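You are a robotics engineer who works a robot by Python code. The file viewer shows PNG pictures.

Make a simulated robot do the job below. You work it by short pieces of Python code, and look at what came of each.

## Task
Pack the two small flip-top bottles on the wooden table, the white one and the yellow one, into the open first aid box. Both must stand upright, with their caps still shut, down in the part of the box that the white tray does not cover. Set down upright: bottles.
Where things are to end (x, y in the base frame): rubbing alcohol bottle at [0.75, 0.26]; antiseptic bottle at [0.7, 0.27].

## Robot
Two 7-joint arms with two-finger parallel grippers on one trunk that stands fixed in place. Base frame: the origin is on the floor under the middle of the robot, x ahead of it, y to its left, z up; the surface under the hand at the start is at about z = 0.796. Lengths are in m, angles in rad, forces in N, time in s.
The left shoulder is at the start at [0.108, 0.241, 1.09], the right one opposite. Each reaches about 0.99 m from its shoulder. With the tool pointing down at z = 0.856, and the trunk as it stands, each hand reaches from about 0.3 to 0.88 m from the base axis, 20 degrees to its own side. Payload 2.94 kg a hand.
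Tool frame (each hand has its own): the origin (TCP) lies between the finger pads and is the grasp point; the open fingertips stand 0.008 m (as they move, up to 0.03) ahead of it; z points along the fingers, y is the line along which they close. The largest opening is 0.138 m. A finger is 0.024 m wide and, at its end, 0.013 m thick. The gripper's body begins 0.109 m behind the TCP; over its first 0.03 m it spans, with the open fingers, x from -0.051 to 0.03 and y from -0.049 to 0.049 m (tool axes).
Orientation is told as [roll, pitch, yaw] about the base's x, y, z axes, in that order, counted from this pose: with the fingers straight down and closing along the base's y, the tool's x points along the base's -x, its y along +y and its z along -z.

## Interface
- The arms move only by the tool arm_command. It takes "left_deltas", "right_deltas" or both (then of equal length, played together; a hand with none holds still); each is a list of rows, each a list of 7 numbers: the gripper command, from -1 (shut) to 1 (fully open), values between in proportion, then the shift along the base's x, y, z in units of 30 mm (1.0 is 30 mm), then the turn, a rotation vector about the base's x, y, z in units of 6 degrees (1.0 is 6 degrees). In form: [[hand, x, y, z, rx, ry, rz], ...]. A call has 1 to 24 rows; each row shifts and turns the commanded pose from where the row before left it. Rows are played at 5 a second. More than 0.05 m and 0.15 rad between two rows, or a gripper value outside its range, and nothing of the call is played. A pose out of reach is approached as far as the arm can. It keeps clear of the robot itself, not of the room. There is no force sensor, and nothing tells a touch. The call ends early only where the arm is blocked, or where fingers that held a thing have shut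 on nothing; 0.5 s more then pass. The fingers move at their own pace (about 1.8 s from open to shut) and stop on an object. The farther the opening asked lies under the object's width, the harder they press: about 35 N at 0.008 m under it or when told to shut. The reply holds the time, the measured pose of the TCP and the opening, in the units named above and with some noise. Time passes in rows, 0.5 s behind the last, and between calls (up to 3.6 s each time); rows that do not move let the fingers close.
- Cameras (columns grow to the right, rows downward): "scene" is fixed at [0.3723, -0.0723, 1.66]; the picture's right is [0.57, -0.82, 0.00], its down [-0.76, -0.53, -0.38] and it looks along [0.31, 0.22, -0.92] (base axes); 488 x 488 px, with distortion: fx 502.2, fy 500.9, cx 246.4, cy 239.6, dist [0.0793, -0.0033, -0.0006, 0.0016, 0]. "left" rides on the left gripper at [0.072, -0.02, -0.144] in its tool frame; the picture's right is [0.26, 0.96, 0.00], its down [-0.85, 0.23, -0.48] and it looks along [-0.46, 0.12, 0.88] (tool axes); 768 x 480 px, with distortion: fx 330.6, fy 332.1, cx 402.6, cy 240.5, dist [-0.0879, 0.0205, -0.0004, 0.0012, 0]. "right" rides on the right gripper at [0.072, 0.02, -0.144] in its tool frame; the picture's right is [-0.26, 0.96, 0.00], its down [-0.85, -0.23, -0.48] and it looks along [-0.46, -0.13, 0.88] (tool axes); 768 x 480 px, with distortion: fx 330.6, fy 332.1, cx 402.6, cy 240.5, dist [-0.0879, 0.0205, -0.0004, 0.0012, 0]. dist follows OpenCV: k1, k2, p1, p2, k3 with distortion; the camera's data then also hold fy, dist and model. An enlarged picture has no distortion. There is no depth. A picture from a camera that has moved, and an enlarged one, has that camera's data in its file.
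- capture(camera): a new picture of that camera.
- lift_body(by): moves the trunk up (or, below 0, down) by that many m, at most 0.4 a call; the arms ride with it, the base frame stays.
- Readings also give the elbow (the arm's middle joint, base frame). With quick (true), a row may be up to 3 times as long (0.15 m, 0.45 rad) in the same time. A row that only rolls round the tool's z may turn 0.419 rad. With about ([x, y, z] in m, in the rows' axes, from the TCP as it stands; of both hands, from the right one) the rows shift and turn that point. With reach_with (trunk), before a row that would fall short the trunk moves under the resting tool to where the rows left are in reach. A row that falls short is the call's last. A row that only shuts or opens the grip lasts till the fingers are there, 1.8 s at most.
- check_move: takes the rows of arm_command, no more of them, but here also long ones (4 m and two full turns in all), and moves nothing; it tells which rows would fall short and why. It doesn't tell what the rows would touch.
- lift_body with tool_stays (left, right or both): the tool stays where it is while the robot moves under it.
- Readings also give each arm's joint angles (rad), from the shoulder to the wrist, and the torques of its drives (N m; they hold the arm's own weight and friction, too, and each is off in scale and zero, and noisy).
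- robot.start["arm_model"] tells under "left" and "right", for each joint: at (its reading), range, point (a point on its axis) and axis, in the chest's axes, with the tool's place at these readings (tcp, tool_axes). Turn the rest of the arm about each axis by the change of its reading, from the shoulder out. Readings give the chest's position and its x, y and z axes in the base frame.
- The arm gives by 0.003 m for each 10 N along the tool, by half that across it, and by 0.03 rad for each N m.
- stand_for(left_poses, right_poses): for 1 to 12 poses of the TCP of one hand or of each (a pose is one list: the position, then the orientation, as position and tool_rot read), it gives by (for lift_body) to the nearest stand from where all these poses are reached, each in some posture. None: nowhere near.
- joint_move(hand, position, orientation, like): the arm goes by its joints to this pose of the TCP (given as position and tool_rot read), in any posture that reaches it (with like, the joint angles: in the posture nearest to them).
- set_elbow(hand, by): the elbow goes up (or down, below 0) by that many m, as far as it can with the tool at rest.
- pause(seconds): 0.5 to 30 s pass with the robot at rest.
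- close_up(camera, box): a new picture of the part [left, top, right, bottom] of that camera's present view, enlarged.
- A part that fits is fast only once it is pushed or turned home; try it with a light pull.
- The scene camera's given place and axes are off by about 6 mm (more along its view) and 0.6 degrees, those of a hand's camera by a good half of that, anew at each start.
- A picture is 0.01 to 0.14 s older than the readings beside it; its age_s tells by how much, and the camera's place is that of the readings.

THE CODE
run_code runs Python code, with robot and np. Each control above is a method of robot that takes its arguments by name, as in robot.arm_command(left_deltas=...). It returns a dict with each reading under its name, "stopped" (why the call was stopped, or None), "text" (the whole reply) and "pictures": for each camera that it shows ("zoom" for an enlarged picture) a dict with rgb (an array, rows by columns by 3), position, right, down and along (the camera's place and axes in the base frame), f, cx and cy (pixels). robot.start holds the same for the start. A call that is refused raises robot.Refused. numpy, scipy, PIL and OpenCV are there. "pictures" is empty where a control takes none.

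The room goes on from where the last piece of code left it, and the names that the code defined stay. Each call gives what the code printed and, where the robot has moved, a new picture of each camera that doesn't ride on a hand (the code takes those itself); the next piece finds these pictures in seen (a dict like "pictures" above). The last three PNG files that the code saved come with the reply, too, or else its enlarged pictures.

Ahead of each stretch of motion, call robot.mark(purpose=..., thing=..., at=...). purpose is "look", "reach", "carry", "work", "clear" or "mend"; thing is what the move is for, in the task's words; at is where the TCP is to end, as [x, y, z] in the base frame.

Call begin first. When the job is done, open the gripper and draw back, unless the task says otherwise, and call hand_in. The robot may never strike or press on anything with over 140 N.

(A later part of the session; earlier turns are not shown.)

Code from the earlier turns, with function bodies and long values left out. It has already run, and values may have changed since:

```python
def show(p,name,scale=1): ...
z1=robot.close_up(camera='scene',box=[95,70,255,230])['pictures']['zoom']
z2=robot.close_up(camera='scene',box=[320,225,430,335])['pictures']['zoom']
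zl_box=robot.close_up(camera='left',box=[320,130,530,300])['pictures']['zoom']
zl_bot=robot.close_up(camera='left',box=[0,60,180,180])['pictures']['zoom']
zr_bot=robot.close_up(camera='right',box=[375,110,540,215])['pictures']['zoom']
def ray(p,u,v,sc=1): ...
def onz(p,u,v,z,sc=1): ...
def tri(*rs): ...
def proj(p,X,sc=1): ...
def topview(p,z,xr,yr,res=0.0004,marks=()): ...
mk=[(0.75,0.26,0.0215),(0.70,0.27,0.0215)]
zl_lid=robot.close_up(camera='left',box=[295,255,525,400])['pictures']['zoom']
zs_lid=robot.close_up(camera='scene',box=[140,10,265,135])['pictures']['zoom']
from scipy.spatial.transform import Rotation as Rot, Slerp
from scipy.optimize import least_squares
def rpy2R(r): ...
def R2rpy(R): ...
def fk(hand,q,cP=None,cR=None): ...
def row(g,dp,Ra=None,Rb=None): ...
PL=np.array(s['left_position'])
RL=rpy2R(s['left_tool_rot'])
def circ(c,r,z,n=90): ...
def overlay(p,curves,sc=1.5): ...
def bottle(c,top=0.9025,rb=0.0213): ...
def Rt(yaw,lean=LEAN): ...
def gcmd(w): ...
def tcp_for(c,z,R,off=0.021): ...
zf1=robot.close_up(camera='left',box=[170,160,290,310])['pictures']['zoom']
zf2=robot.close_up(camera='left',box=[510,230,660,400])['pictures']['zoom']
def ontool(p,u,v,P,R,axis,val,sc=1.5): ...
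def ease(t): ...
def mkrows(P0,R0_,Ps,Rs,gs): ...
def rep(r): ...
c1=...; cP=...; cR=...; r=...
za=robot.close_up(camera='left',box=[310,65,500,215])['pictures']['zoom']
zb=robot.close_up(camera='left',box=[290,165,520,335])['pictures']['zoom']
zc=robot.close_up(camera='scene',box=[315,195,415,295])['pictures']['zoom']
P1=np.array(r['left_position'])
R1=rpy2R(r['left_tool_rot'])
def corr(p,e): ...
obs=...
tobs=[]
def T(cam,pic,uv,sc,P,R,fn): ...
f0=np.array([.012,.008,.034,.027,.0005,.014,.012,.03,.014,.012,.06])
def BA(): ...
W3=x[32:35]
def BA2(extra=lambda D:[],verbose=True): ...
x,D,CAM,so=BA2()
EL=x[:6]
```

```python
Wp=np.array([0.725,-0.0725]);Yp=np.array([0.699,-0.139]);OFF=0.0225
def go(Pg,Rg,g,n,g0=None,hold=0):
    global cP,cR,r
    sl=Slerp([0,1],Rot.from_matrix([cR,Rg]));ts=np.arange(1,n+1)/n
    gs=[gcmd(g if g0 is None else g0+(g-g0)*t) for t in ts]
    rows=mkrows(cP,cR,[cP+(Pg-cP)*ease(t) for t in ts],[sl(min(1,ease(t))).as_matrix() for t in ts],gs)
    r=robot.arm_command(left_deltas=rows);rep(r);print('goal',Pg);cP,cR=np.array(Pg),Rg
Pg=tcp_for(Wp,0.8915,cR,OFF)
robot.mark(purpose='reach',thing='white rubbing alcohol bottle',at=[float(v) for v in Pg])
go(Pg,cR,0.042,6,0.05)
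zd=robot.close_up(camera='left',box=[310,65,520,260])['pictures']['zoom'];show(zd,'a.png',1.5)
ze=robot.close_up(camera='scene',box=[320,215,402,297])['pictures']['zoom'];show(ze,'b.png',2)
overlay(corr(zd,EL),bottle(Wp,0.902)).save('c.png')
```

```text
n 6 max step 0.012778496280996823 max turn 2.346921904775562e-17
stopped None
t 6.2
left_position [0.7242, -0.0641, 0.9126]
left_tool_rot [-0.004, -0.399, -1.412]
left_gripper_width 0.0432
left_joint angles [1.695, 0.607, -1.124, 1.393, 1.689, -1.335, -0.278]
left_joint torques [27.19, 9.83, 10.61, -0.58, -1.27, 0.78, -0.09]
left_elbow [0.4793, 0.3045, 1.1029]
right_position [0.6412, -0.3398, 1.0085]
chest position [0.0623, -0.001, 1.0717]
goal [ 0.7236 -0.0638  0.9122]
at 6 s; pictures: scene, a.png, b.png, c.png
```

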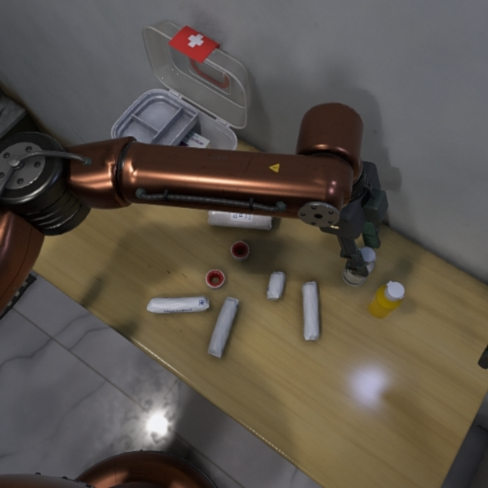

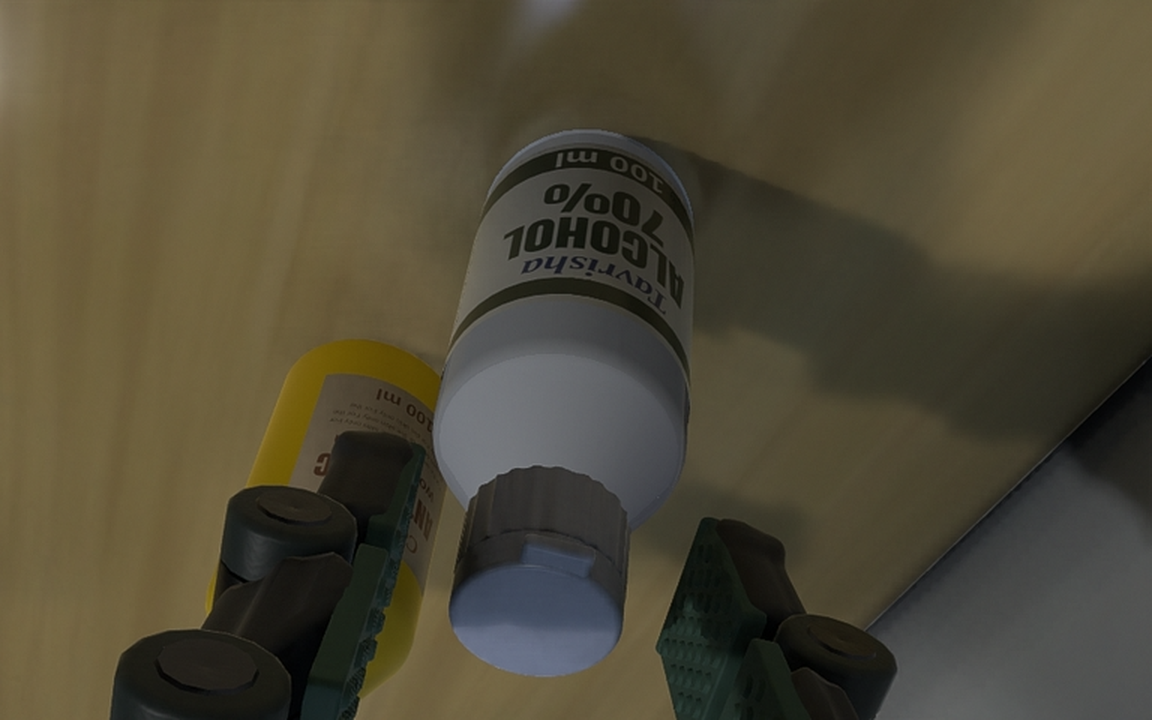

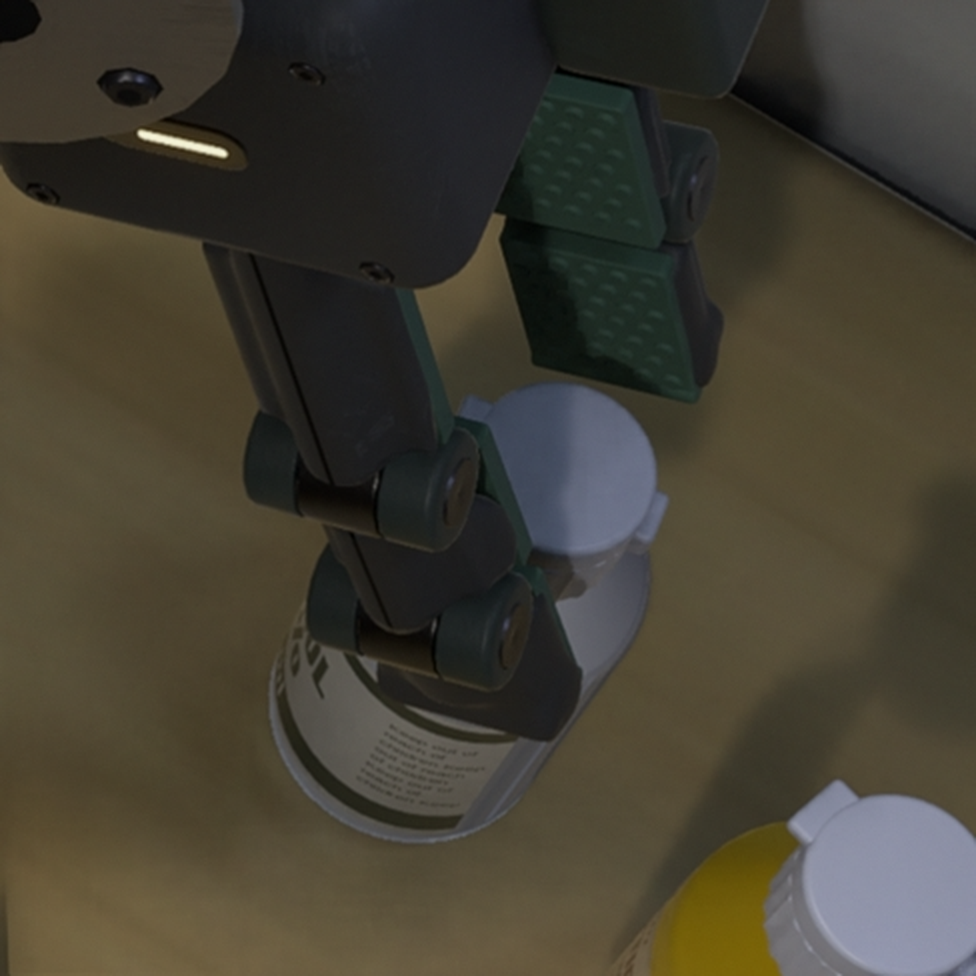

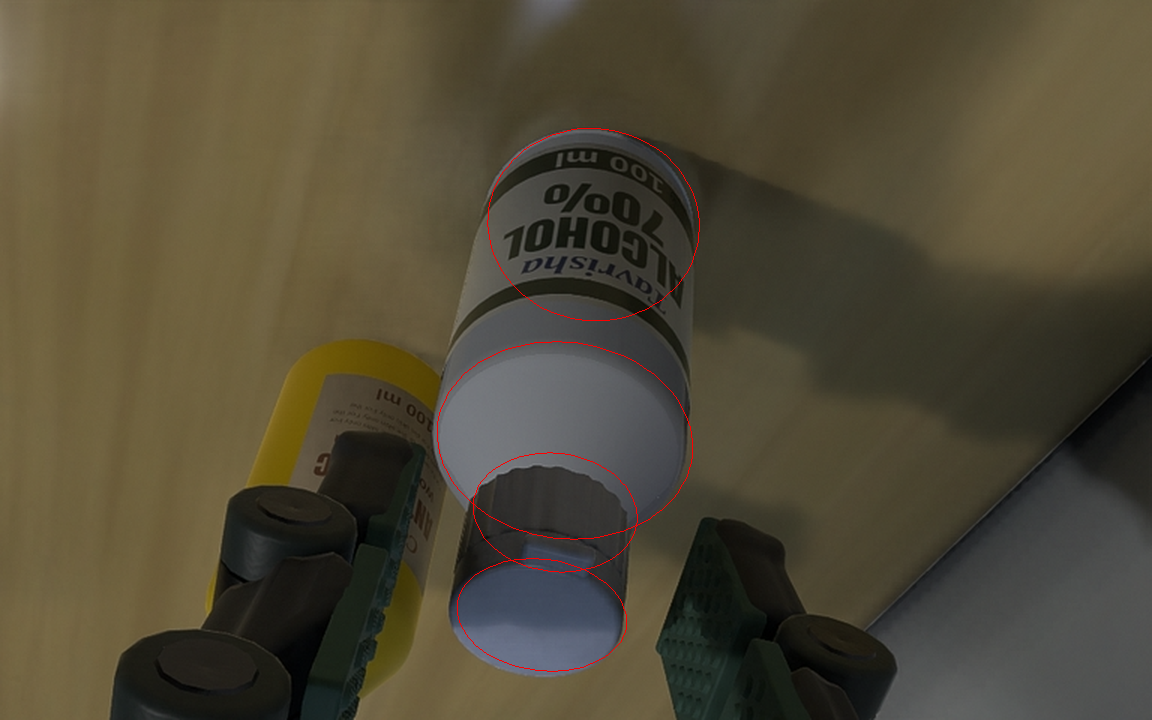

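```python
r=robot.arm_command(left_deltas=[[gcmd(0.030),0,0,0,0,0,0],[gcmd(0.018),0,0,0,0,0,0]]);rep(r)
Pgrasp=np.array(r['left_position']);Rgrasp=rpy2R(r['left_tool_rot'])
zg=robot.close_up(camera='left',box=[310,65,520,260])['pictures']['zoom'];show(zg,'a.png',1.5)
ze=robot.close_up(camera='scene',box=[320,215,402,297])['pictures']['zoom'];show(ze,'b.png',2)
zr=robot.capture(camera='right')['pictures']['right'];print(proj(zr,[[.725,-.0725,.89],[.699,-.139,.89]]));show(zr,'c.png',1.5)
```

```text
stopped None
t 8.2
left_position [0.7247, -0.0639, 0.9124]
left_tool_rot [-0.003, -0.404, -1.412]
left_gripper_width 0.0256
left_joint angles [1.707, 0.613, -1.145, 1.391, 1.705, -1.321, -0.281]
left_joint torques [27.15, 10.14, 10.08, -0.88, -1.08, 0.65, -0.04]
left_elbow [0.4773, 0.3097, 1.1091]
right_position [0.641, -0.3397, 1.0086]
chest position [0.0623, -0.0009, 1.0712]
[[720.49   186.9539]
 [649.0084 176.9504]]
at 8 s; pictures: scene, a.png, b.png, c.png
```

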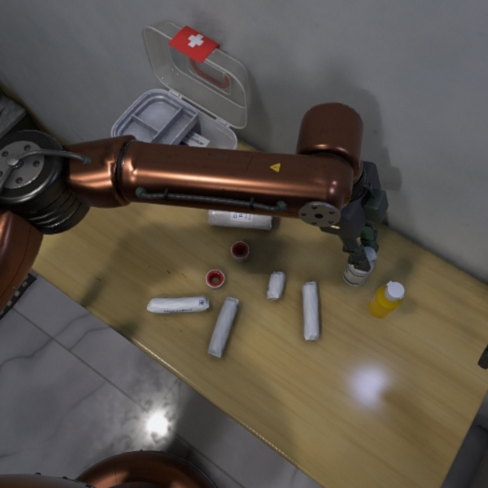

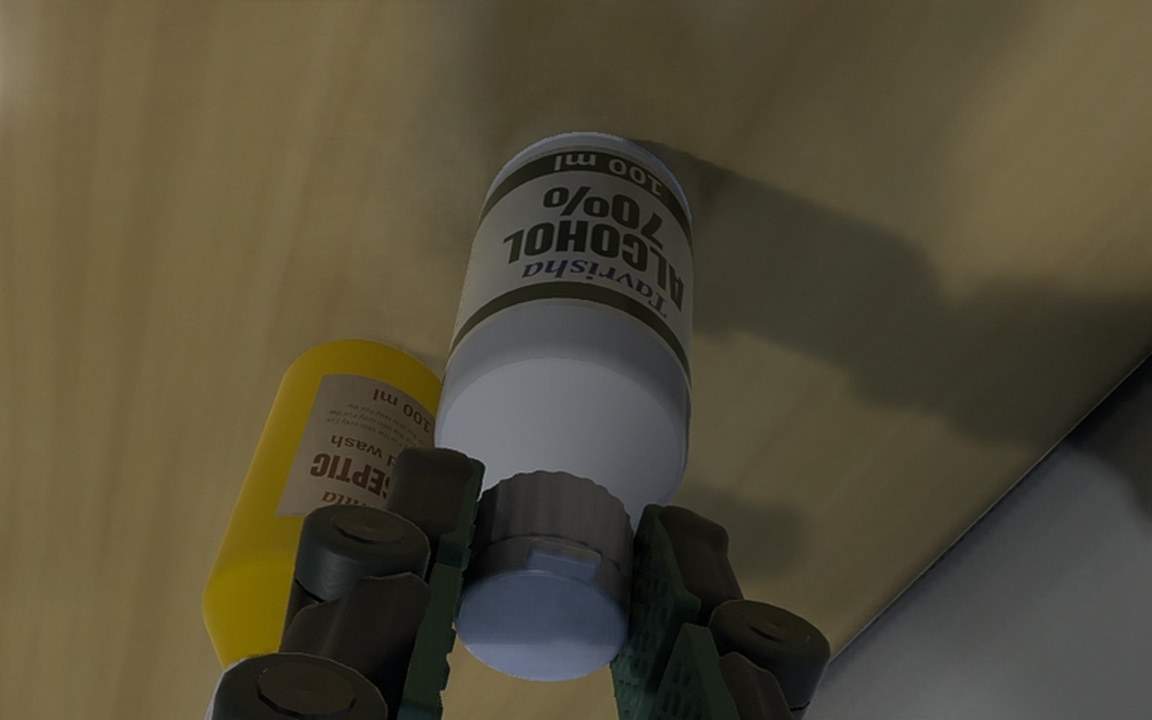

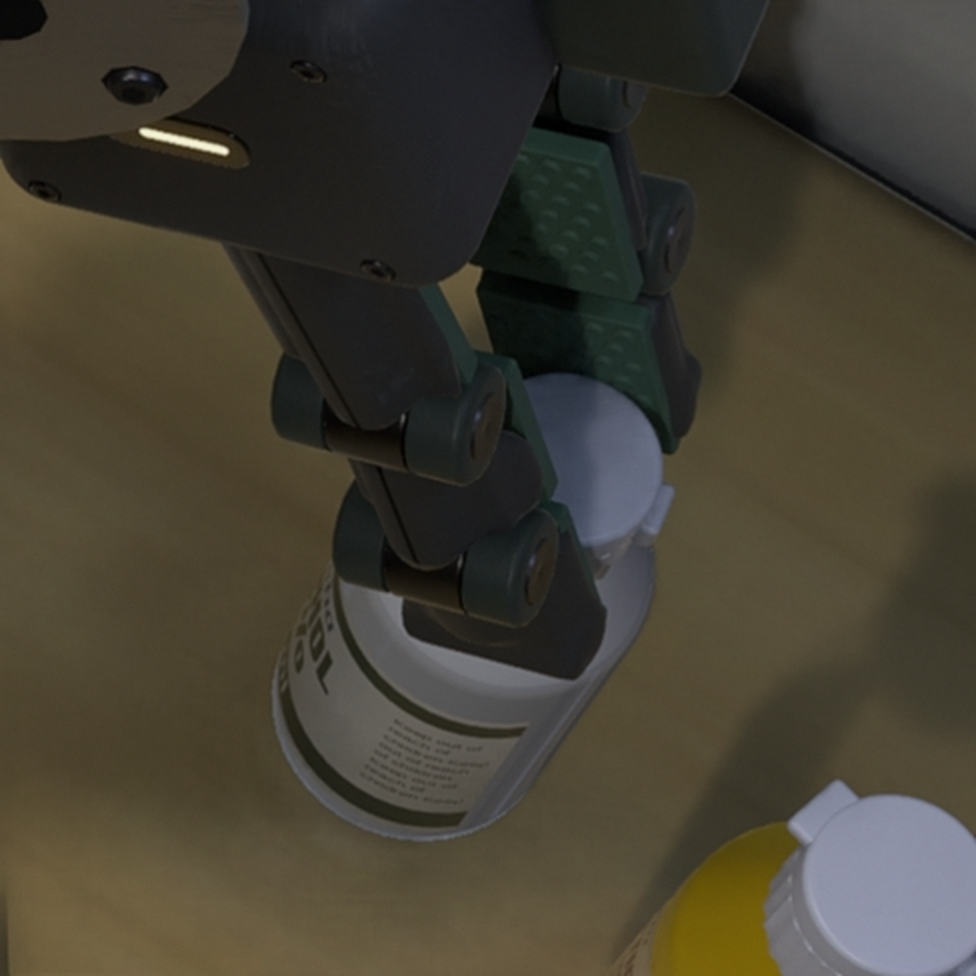

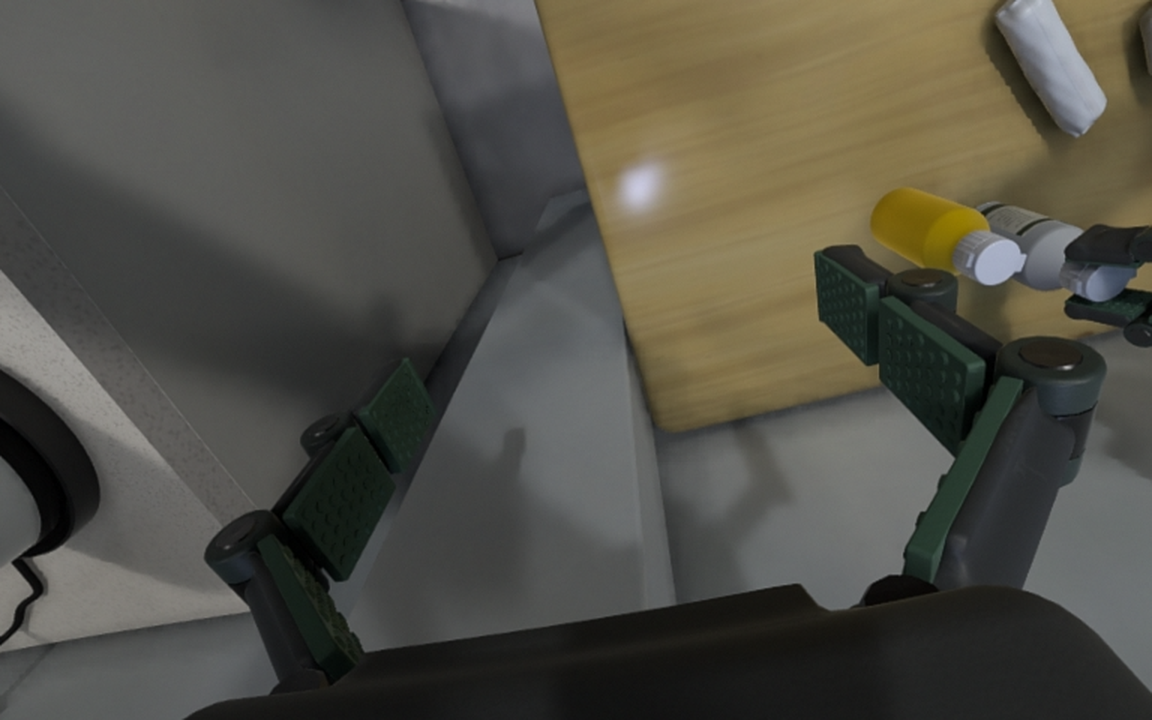

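```python
print(r['right_elbow'])
def carry(Pg,yaw0,yaw1,n=22,g=0.018):
    global cP,cR,r
    ts=np.arange(1,n+1)/n
    lat=lambda t:ease((t-0.12)/0.88)
    Ps=[cP+(Pg-cP)*np.array([lat(t),lat(t),ease(t/0.5)]) for t in ts]
    Rs=[Rt(yaw0+(yaw1-yaw0)*lat(t)) for t in ts]
    rows=mkrows(cP,cR,Ps,Rs,[gcmd(g)]*n)
    c=robot.check_move(left_deltas=rows)['text'];print(c)
    assert c.startswith('every')
    r=robot.arm_command(left_deltas=rows);rep(r);print('goal',Pg);cP,cR=Pg,Rs[-1]
Pg=tcp_for([0.751,0.2615],0.8915+0.11,Rt(0),OFF)
robot.mark(purpose='carry',thing='white rubbing alcohol bottle',at=[float(v) for v in Pg])
carry(Pg,-81,0)
P2=np.array(r['left_position']);R2=rpy2R(r['left_tool_rot'])
zh=robot.close_up(camera='left',box=[310,65,520,260])['pictures']['zoom'];show(zh,'a.png',1.5)
zi=robot.close_up(camera='left',box=[330,0,580,160])['pictures']['zoom'];show(zi,'b.png',1.5)
zj=robot.close_up(camera='scene',box=[120,50,280,210])['pictures']['zoom'];show(zj,'c.png',2)
```

```text
[0.3416, -0.5217, 1.1786]
n 22 max step 0.029377393742449902 max turn 0.12745641893257562
every row is in reach
stopped None
t 13.3
left_position [0.7433, 0.2617, 1.0213]
left_tool_rot [0.005, -0.405, -0.005]
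left_gripper_width 0.0256
left_joint angles [1.768, 1.211, -1.201, 1.766, 1.51, -1.482, 0.963]
left_joint torques [24.2, 9.35, 11.31, -2.88, -1.98, 0.5, -0.12]
left_elbow [0.3735, 0.4893, 1.1825]
right_position [0.6411, -0.3397, 1.0086]
chest position [0.0629, -0.001, 1.0671]
goal [0.7422 0.2615 1.0222]
at 13 s; pictures: scene, a.png, b.png, c.png
```

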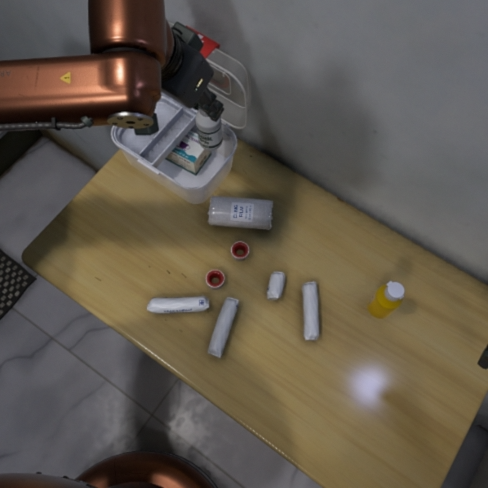

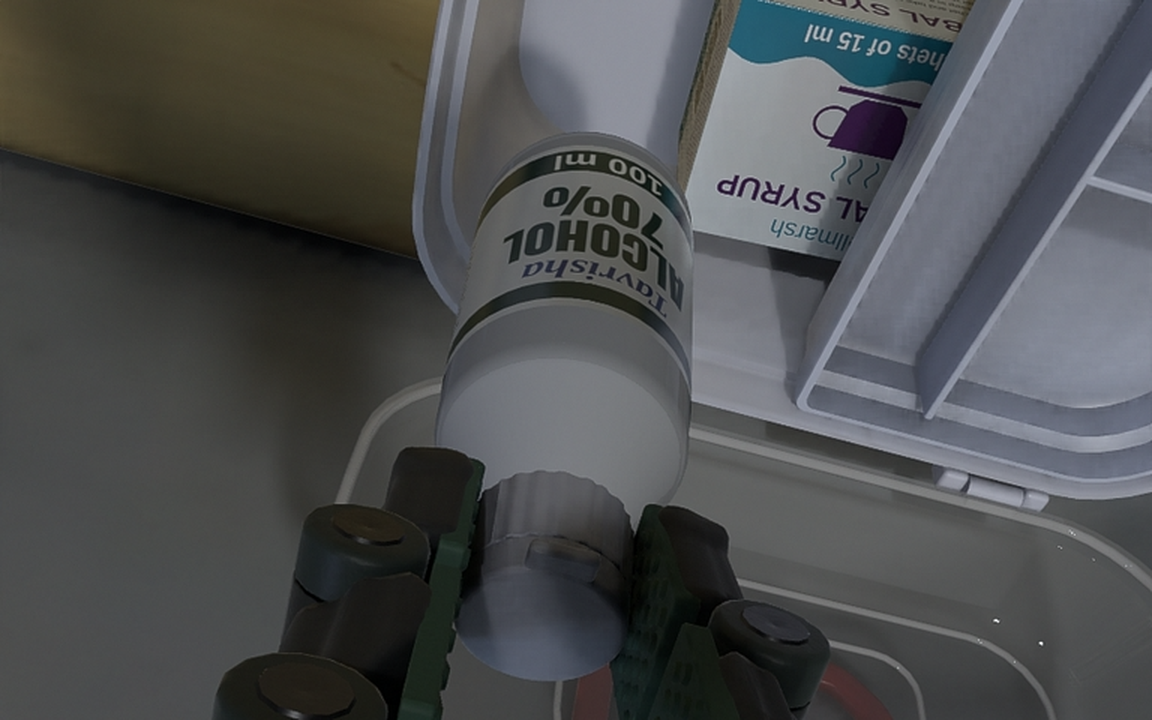

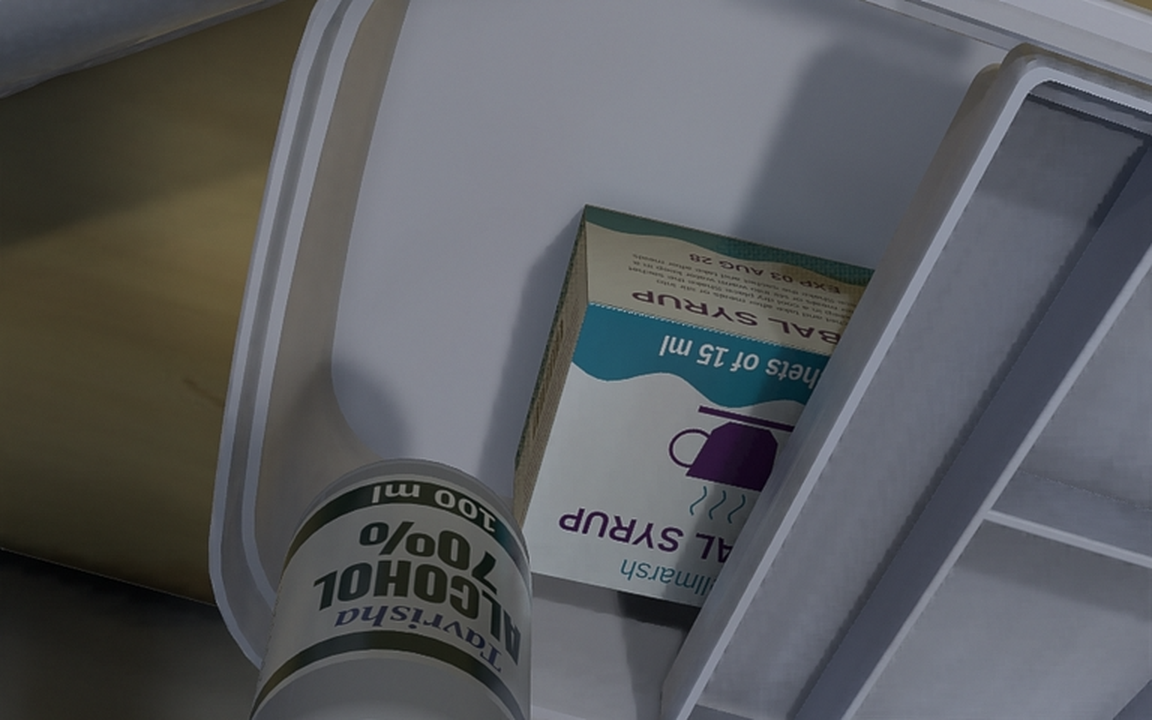

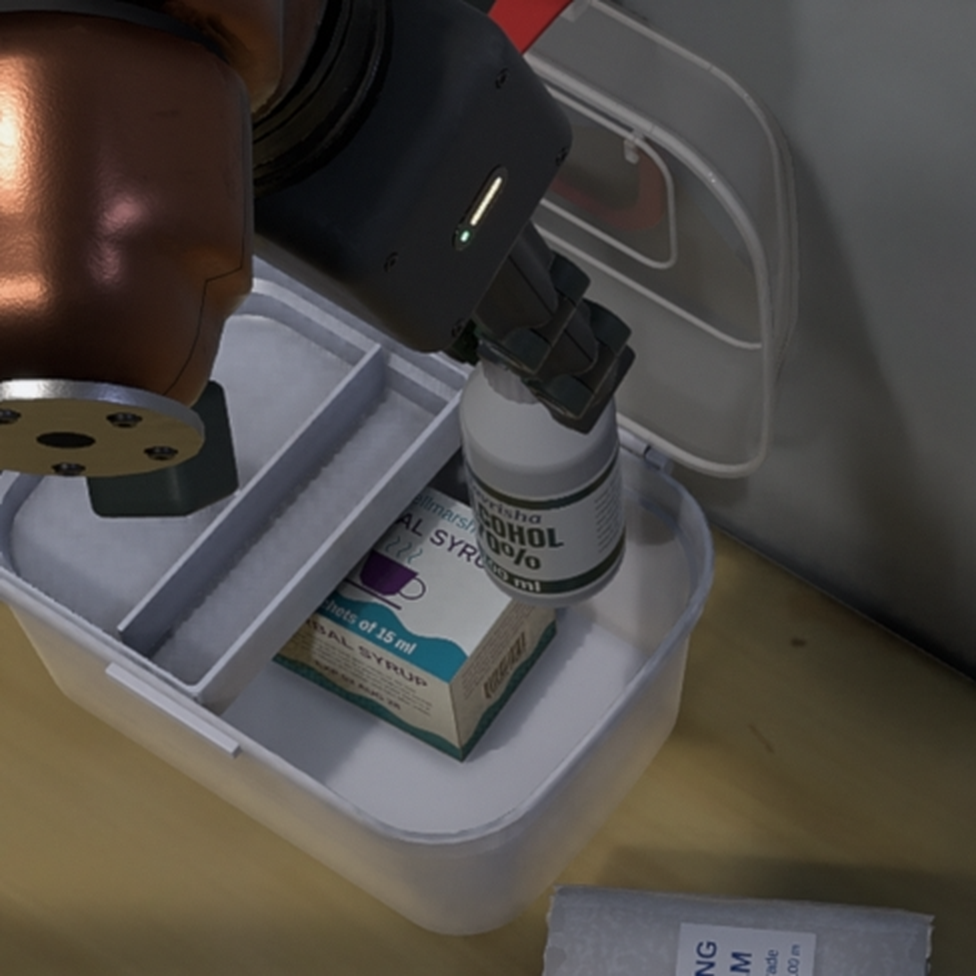

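```python
def fitcirc(p,uvs,z,r=None,sc=1.5):
    Q=np.array([onz(p,u,v,z,sc)[:2] for u,v in uvs])
    if r is None:
        so=least_squares(lambda a:np.linalg.norm(Q-a[:2],axis=1)-a[2],list(Q.mean(0))+[.02]);return so.x
    so=least_squares(lambda a:np.linalg.norm(Q-a[:2],axis=1)-a[2],list(Q.mean(0))+[.02])
    return least_squares(lambda a:np.linalg.norm(Q-a,axis=1)-r,so.x[:2]).x
q=corr(zi,EL)
zb_=0.797+(P2[2]-Pgrasp[2])
print('base',fitcirc(q,[(300,519),(320,491),(360,467),(410,458),(460,468),(500,497),(521,530)],zb_))
print('carton bottom',onz(q,586,205,0.799,1.5),'top near',onz(q,589,302,0.848,1.5),'top far',onz(q,524,525,0.848,1.5))
print('floor edge',[onz(q,u,v,0.799,1.5) for u,v in((409,2),(380,110),(355,225),(335,330),(334,395),(360,445))])
print('ledge',[onz(q,u,v,0.865,1.5) for u,v in((338,70),(290,270),(257,480))])
obs['cbn'].append(('l',zi,586,205,1.5));obs['ctn'].append(('l',zi,589,302,1.5))
x,D,CAM,so=BA2()
topview(q,0.799,(0.64,0.84),(0.20,0.36),0.00025,[(0.752,0.262,0.021),(0.70,0.27,0.021)]).save('a.png')
```

```text
base [0.7534 0.2602 0.0212]
carton bottom [0.7244 0.2835 0.799 ] top near [0.724  0.2833 0.848 ] top far [0.7702 0.2868 0.848 ]
floor edge [array([0.7005, 0.2378, 0.799 ]), array([0.7193, 0.2369, 0.799 ]), array([0.7414, 0.2372, 0.799 ]), array([0.764 , 0.2381, 0.799 ]), array([0.7785, 0.2413, 0.799 ]), array([0.7886, 0.2502, 0.799 ])]
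ledge [array([0.6957, 0.2292, 0.865 ]), array([0.7271, 0.2279, 0.865 ]), array([0.7673, 0.2296, 0.865 ])]
cost 24.66217828581347 184
l [-0.0034 -0.0018  0.0004 -0.0009 -0.0015  0.0025] [0.0006 0.0008 0.001  0.0036 0.003  0.0019]
r [-0.0022  0.0024  0.0016 -0.0028 -0.003   0.0007]
s [ 0.0033 -0.0015 -0.0018  0.0011  0.005  -0.0032]
f [0.0119 0.0075 0.0333 0.0297 0.001  0.0138 0.0137 0.0375 0.0142 0.0145
 0.0774]
[[-0.     -0.0002 -0.0001  0.0005 -0.0003  0.0004]
 [ 0.      0.0001  0.     -0.0002  0.0001  0.0001]
 [-0.0003  0.0001  0.     -0.0001 -0.0004 -0.0001]]
y [ 0.699  -0.1384  0.9024] [0.0008 0.001  0.001 ]
w [ 0.7249 -0.0719  0.9024] [0.0007 0.0008 0.0008]
latch1 [0.6559 0.3067 0.8766] [0.0014 0.0012 0.0038]
latch2 [0.6555 0.3544 0.8789] [0.0017 0.0018 0.0049]
ctf [0.7816 0.2888 0.8459] [0.0023 0.0012 0.004 ]
ctn [0.7244 0.2833 0.8477] [0.0017 0.001  0.0038]
cbn [0.7246 0.2839 0.7989] [0.0012 0.0009 0.0014]
td [0.7303 0.4319 0.8701] [0.0042 0.0049 0.0094]
red1 [0.7911 0.2971 1.0388] [0.0026 0.001  0.0026]
red2 [0.7922 0.3633 1.0374] [0.0035 0.0019 0.0035]
at 13 s; pictures: a.png
```

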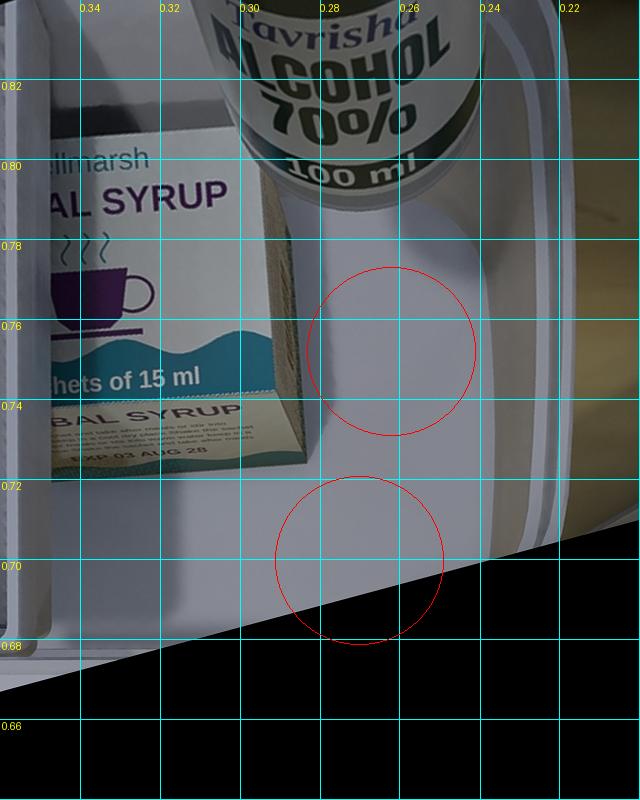

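```python
Pg=tcp_for([0.7505,0.2625],0.8915+0.0038,Rt(0),OFF)
robot.mark(purpose='carry',thing='white rubbing alcohol bottle',at=[float(v) for v in Pg])
go(Pg,cR,0.018,12)
P3=np.array(r['left_position'])
zk=robot.close_up(camera='left',box=[310,65,520,260])['pictures']['zoom'];show(zk,'a.png',1.5)
zl=robot.close_up(camera='left',box=[350,60,520,170])['pictures']['zoom'];show(zl,'b.png',1.5)
zm=robot.close_up(camera='scene',box=[160,115,250,205])['pictures']['zoom'];show(zm,'c.png',2)
```

```text
n 12 max step 0.015189187254553772 max turn 0.0
stopped None
t 16.2
left_position [0.7428, 0.2622, 0.9162]
left_tool_rot [0.005, -0.405, -0.005]
left_gripper_width 0.0256
left_joint angles [1.602, 1.21, -1.265, 1.854, 1.358, -1.325, 1.042]
left_joint torques [23.03, 10.31, 12.15, -2.4, -1.94, 0.31, -0.07]
left_elbow [0.3745, 0.4995, 1.1383]
right_position [0.6411, -0.3397, 1.0087]
chest position [0.0631, 0.0002, 1.0698]
goal [0.7417 0.2625 0.916 ]
at 16 s; pictures: scene, a.png, b.png, c.png
```

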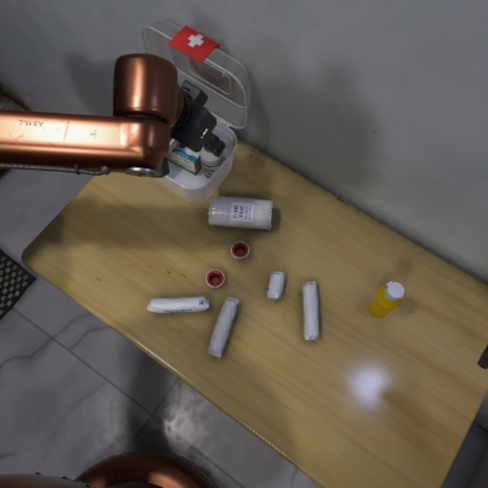

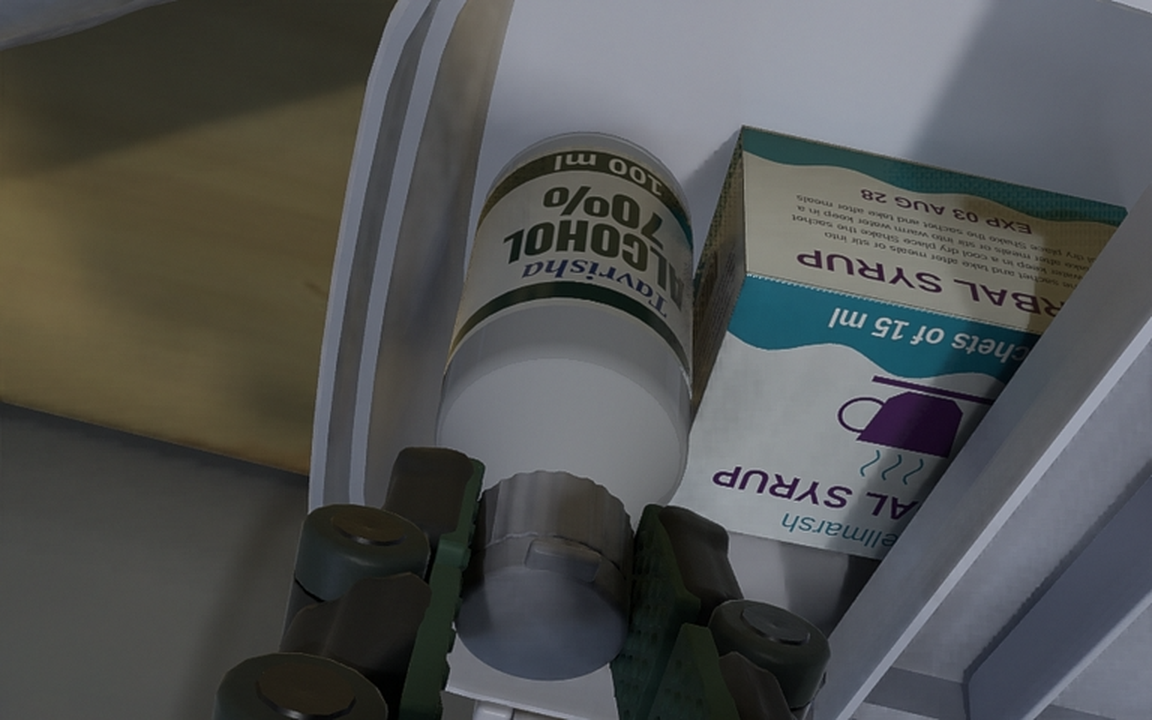

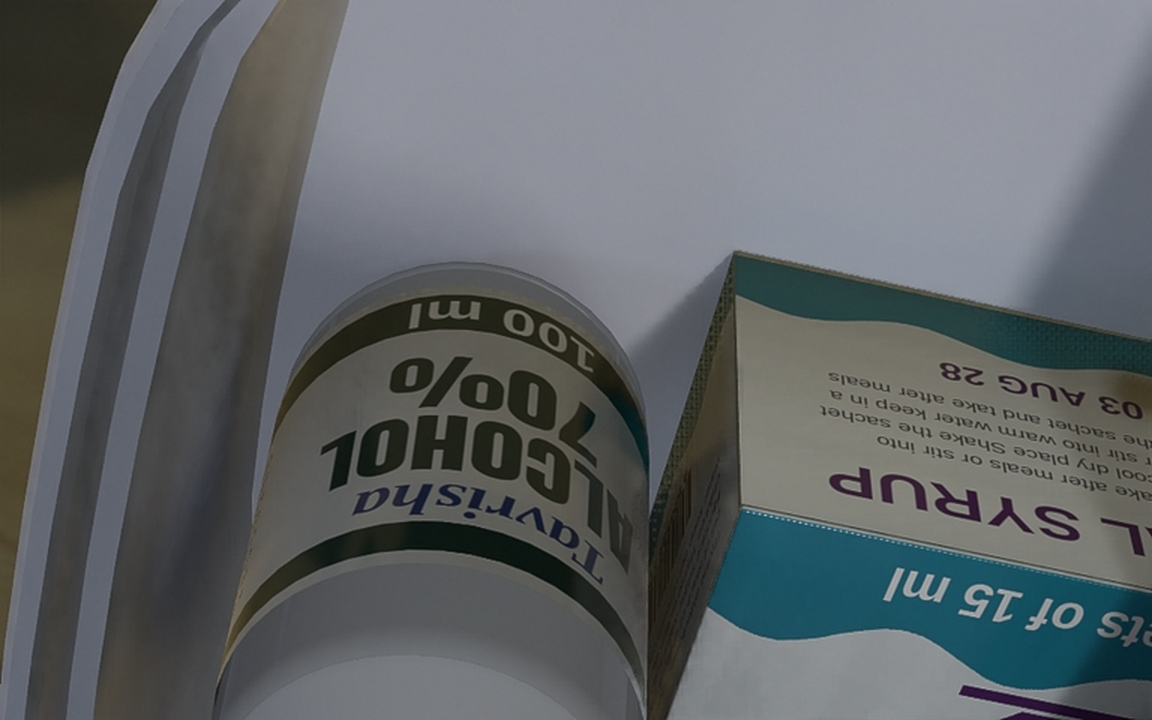

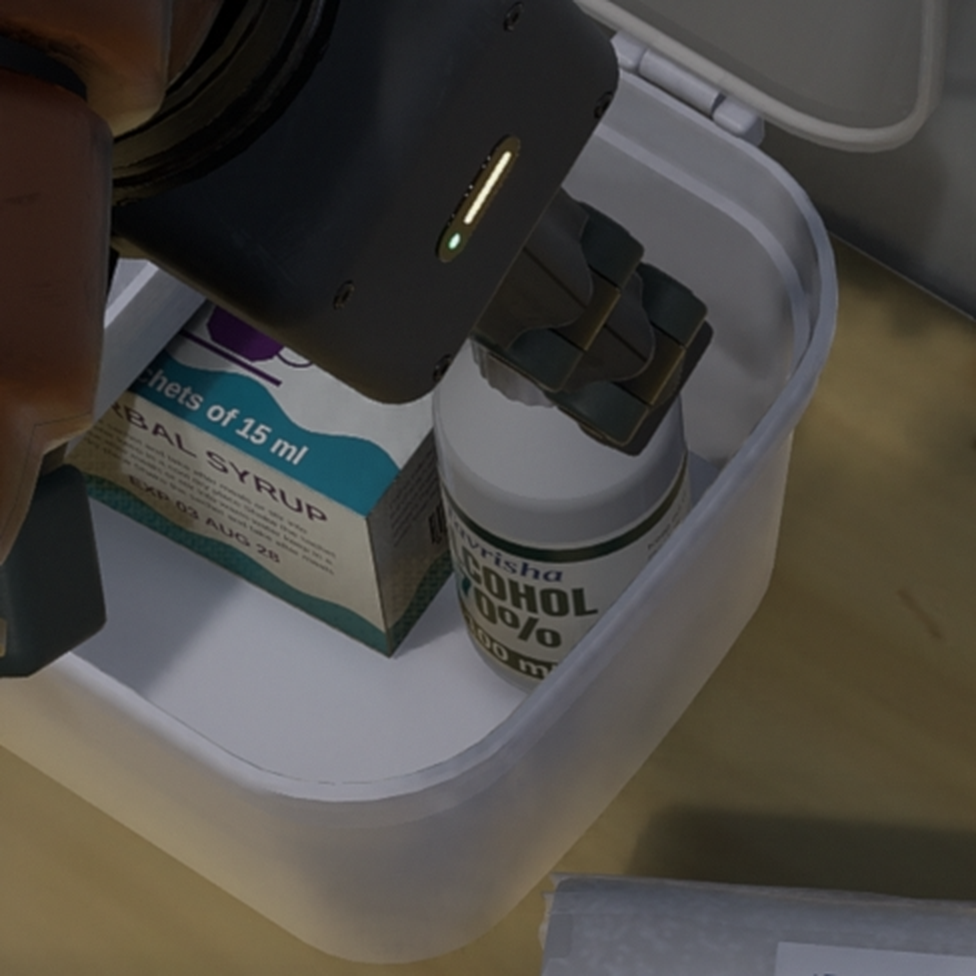

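```python
EL=x[:6];ES=x[12:18]
a=ray(corr(zl,EL),735,251,1.5);b=ray(corr(zi,EL),586,205,1.5);c=ray(corr(zl_box,EL),436,254,1.5);d=ray(corr(zm,ES),390,657,2)
print(tri(a,b),tri(a,c),tri(a,d),tri(a,b,c,d))
# bottle base in both cameras versus assumed height
for z in (0.797,0.800,0.803,0.806):
    cl=fitcirc(corr(zl,EL),[(310,339),(350,297),(400,271),(460,261),(520,272),(580,305),(625,358)],z,0.0205)
    Q=np.array([onz(corr(zm,ES),u,v,z,2)[:2] for u,v in((471,640),(485,663),(505,681),(527,691))])
    print(z,cl,np.linalg.norm(Q-cl,axis=1))
print('rim',tri(ray(corr(zi,EL),1030,57,1.5),ray(corr(zj,ES),192,690,2)))
```

```text
(array([0.7279, 0.2847, 0.7887]), [0.0003, 0.0003]) (array([0.7304, 0.2855, 0.7836]), [0.0001, 0.0001]) (array([0.722 , 0.2818, 0.8026]), [0.0006, 0.0006]) (array([0.7254, 0.2842, 0.7956]), [0.0013, 0.0002, 0.0008, 0.0007])
0.797 [0.7534 0.2601] [0.0225 0.0218 0.021  0.0199]
0.8 [0.7519 0.2599] [0.0217 0.0212 0.0206 0.0197]
0.803 [0.7504 0.2596] [0.0209 0.0206 0.0202 0.0195]
0.806 [0.7489 0.2594] [0.0202 0.02   0.0199 0.0194]
rim (array([0.6609, 0.3222, 0.8927]), [0.0008, 0.0008])
at 16 s; pictures: none, as the robot has not moved
```

```python
Pg=cP+[0,0,-0.003]
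robot.mark(purpose='carry',thing='white rubbing alcohol bottle',at=[float(v) for v in Pg])
go(Pg,cR,0.018,2)
zk2=robot.close_up(camera='left',box=[310,65,520,260])['pictures']['zoom'];show(zk2,'a.png',1.5)
zl2=robot.close_up(camera='left',box=[350,60,520,170])['pictures']['zoom'];show(zl2,'b.png',1.5)
```

```text
n 2 max step 0.0015000000000000568 max turn 0.0
stopped None
t 17.0
left_position [0.7429, 0.2608, 0.9154]
left_tool_rot [0.006, -0.407, -0.004]
left_gripper_width 0.0256
left_joint angles [1.6, 1.208, -1.267, 1.854, 1.354, -1.321, 1.044]
left_joint torques [21.57, 8.94, 11.03, -0.95, -1.58, 0.32, 0.03]
left_elbow [0.3767, 0.5007, 1.1388]
right_position [0.6409, -0.3397, 1.0088]
chest position [0.0629, 0.0001, 1.0699]
goal [0.7417 0.2625 0.913 ]
at 17 s; pictures: scene, a.png, b.png
```

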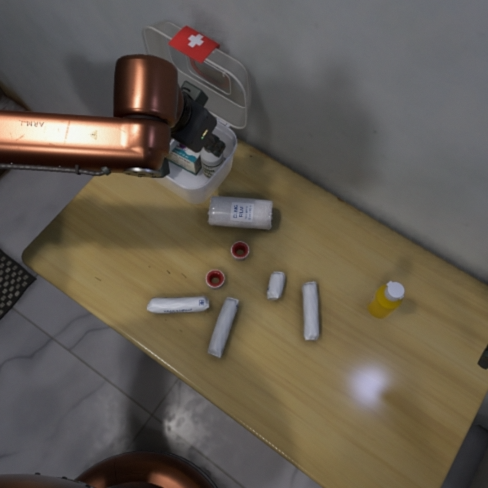

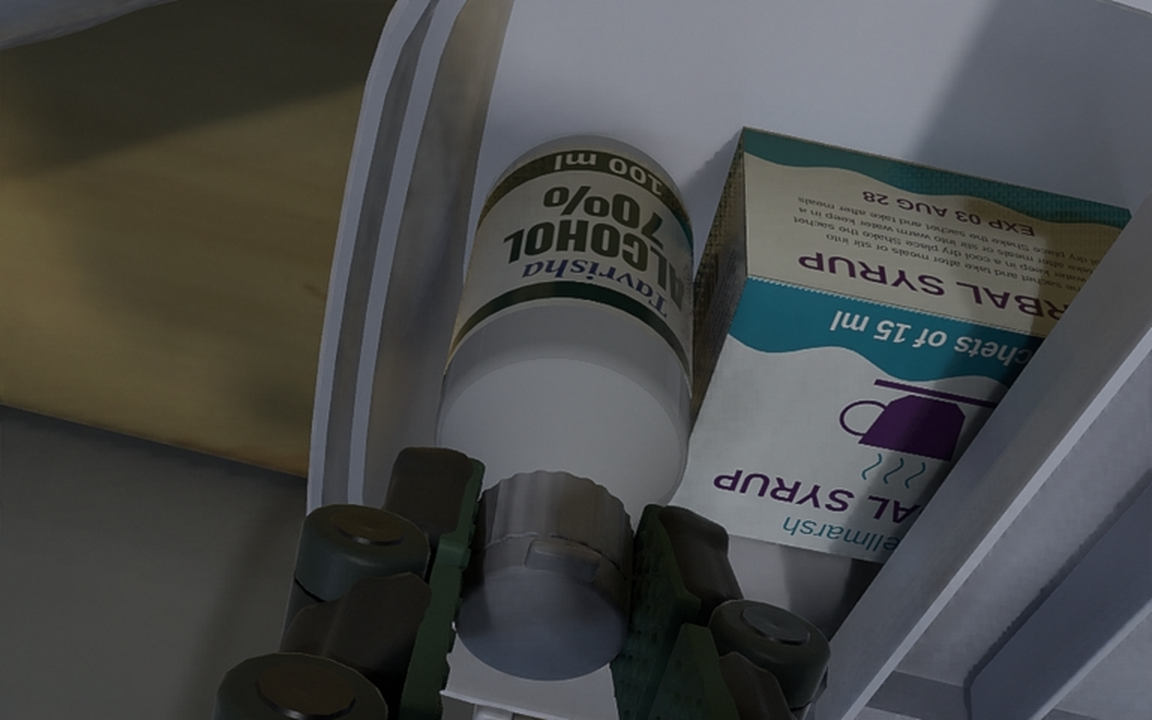

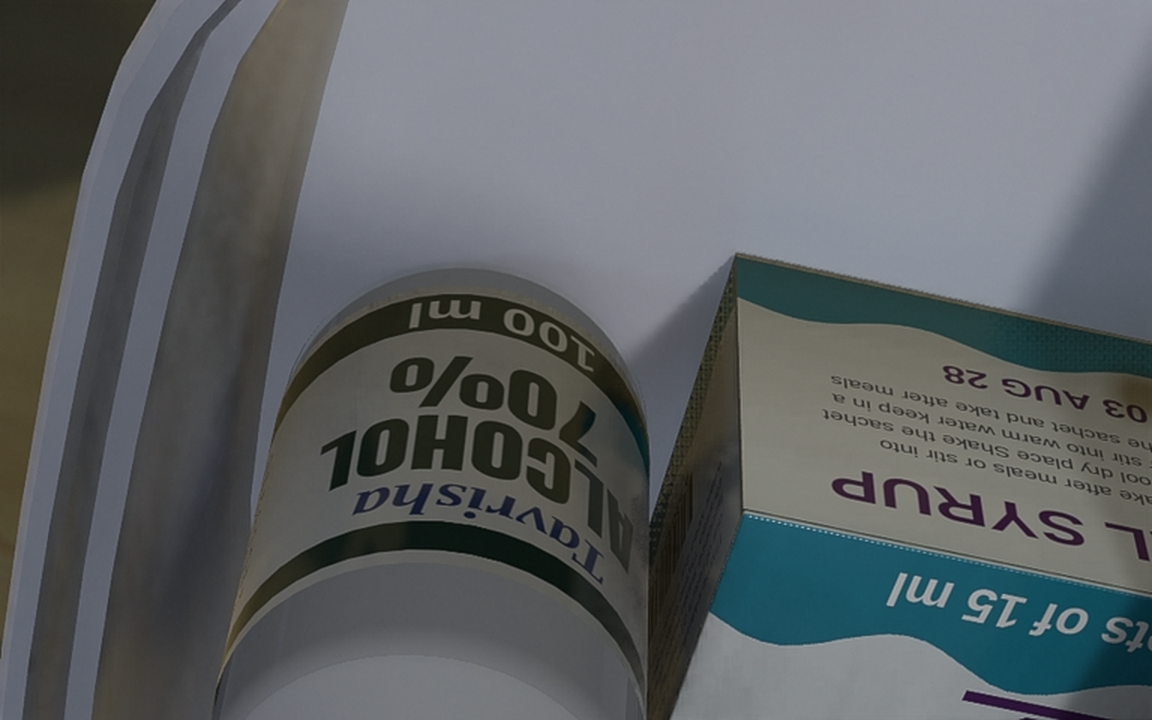

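```python
Pup=cP+[-0.006,0,0.045]
robot.mark(purpose='clear',thing='white rubbing alcohol bottle',at=[float(v) for v in Pup])
ts=np.arange(1,5)/4
Ps=[cP+[0,0,0.001],cP+[0,0,0.002],cP+[0,0,0.002]]+[cP+[0,0,0.002]+(Pup-cP-[0,0,0.002])*ease(t) for t in ts]
rows=mkrows(cP,cR,Ps,[cR]*7,[gcmd(0.035)]*7)
r=robot.arm_command(left_deltas=rows[:2]);rep(r)
assert r['left_gripper_width']>0.032
r=robot.arm_command(left_deltas=rows[3:]);rep(r);cP=Pup
zn=robot.close_up(camera='left',box=[310,40,520,235])['pictures']['zoom'];show(zn,'a.png',1.5)
YAWY=-104
Pg=tcp_for(Yp,0.935,Rt(YAWY),OFF)
n=22;ts=np.arange(1,n+1)/n
Ps=[cP+(Pg-cP)*ease(t)+np.array([0,0,0.015])*np.sin(np.pi*t) for t in ts]
Rs=[Rt(YAWY*ease(t)) for t in ts]
rows=mkrows(cP,cR,Ps,Rs,[gcmd(0.048)]*n)
c=robot.check_move(left_deltas=rows)['text'];print(c);assert c.startswith('every') and r['stopped'] is None
robot.mark(purpose='reach',thing='yellow antiseptic bottle',at=[float(v) for v in Pg])
r=robot.arm_command(left_deltas=rows);rep(r);cP,cR=Pg,Rs[-1];print(Pg)
zo=robot.close_up(camera='left',box=[310,65,500,215])['pictures']['zoom']
overlay(corr(zo,EL),bottle(Yp,0.902)).save('b.png')
zp=robot.close_up(camera='scene',box=[110,70,260,220])['pictures']['zoom'];show(zp,'c.png',2)
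```

```text
n 7 max step 0.01603661996122554 max turn 0.0
stopped None
t 18.1
left_position [0.7422, 0.2616, 0.9147]
left_tool_rot [0.001, -0.401, -0.001]
left_gripper_width 0.0348
left_joint angles [1.6, 1.208, -1.264, 1.85, 1.363, -1.325, 1.04]
left_joint torques [21.98, 9.97, 11.86, -1.78, -1.67, 0.45, 0.01]
left_elbow [0.3746, 0.4986, 1.1369]
right_position [0.641, -0.3396, 1.0087]
chest position [0.0631, 0.0002, 1.0698]
stopped None
t 19.6
left_position [0.7359, 0.2615, 0.9576]
left_tool_rot [0.002, -0.4, -0.003]
left_gripper_width 0.0348
left_joint angles [1.681, 1.232, -1.251, 1.852, 1.438, -1.381, 1.023]
left_joint torques [23.07, 9.12, 11.02, -2.48, -1.7, 0.25, -0.02]
left_elbow [0.3674, 0.5014, 1.1595]
right_position [0.641, -0.3396, 1.0086]
chest position [0.0643, 0.0003, 1.0691]
n 22 max step 0.031199469713305745 max turn 0.14354852771295099
every row is in reach
stopped None
t 24.4
left_position [0.7012, -0.1305, 0.9574]
left_tool_rot [-0.001, -0.4, -1.813]
left_gripper_width 0.0481
left_joint angles [1.822, 0.408, -1.075, 1.094, 1.833, -1.503, -0.721]
left_joint torques [28.56, 9.99, 9.24, -0.08, -0.94, 0.41, -0.18]
left_elbow [0.4781, 0.2204, 1.1315]
right_position [0.6414, -0.3399, 1.0085]
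chest position [0.0625, -0.0004, 1.0716]
[ 0.7011 -0.1305  0.9557]
at 24 s; pictures: scene, a.png, b.png, c.png
```

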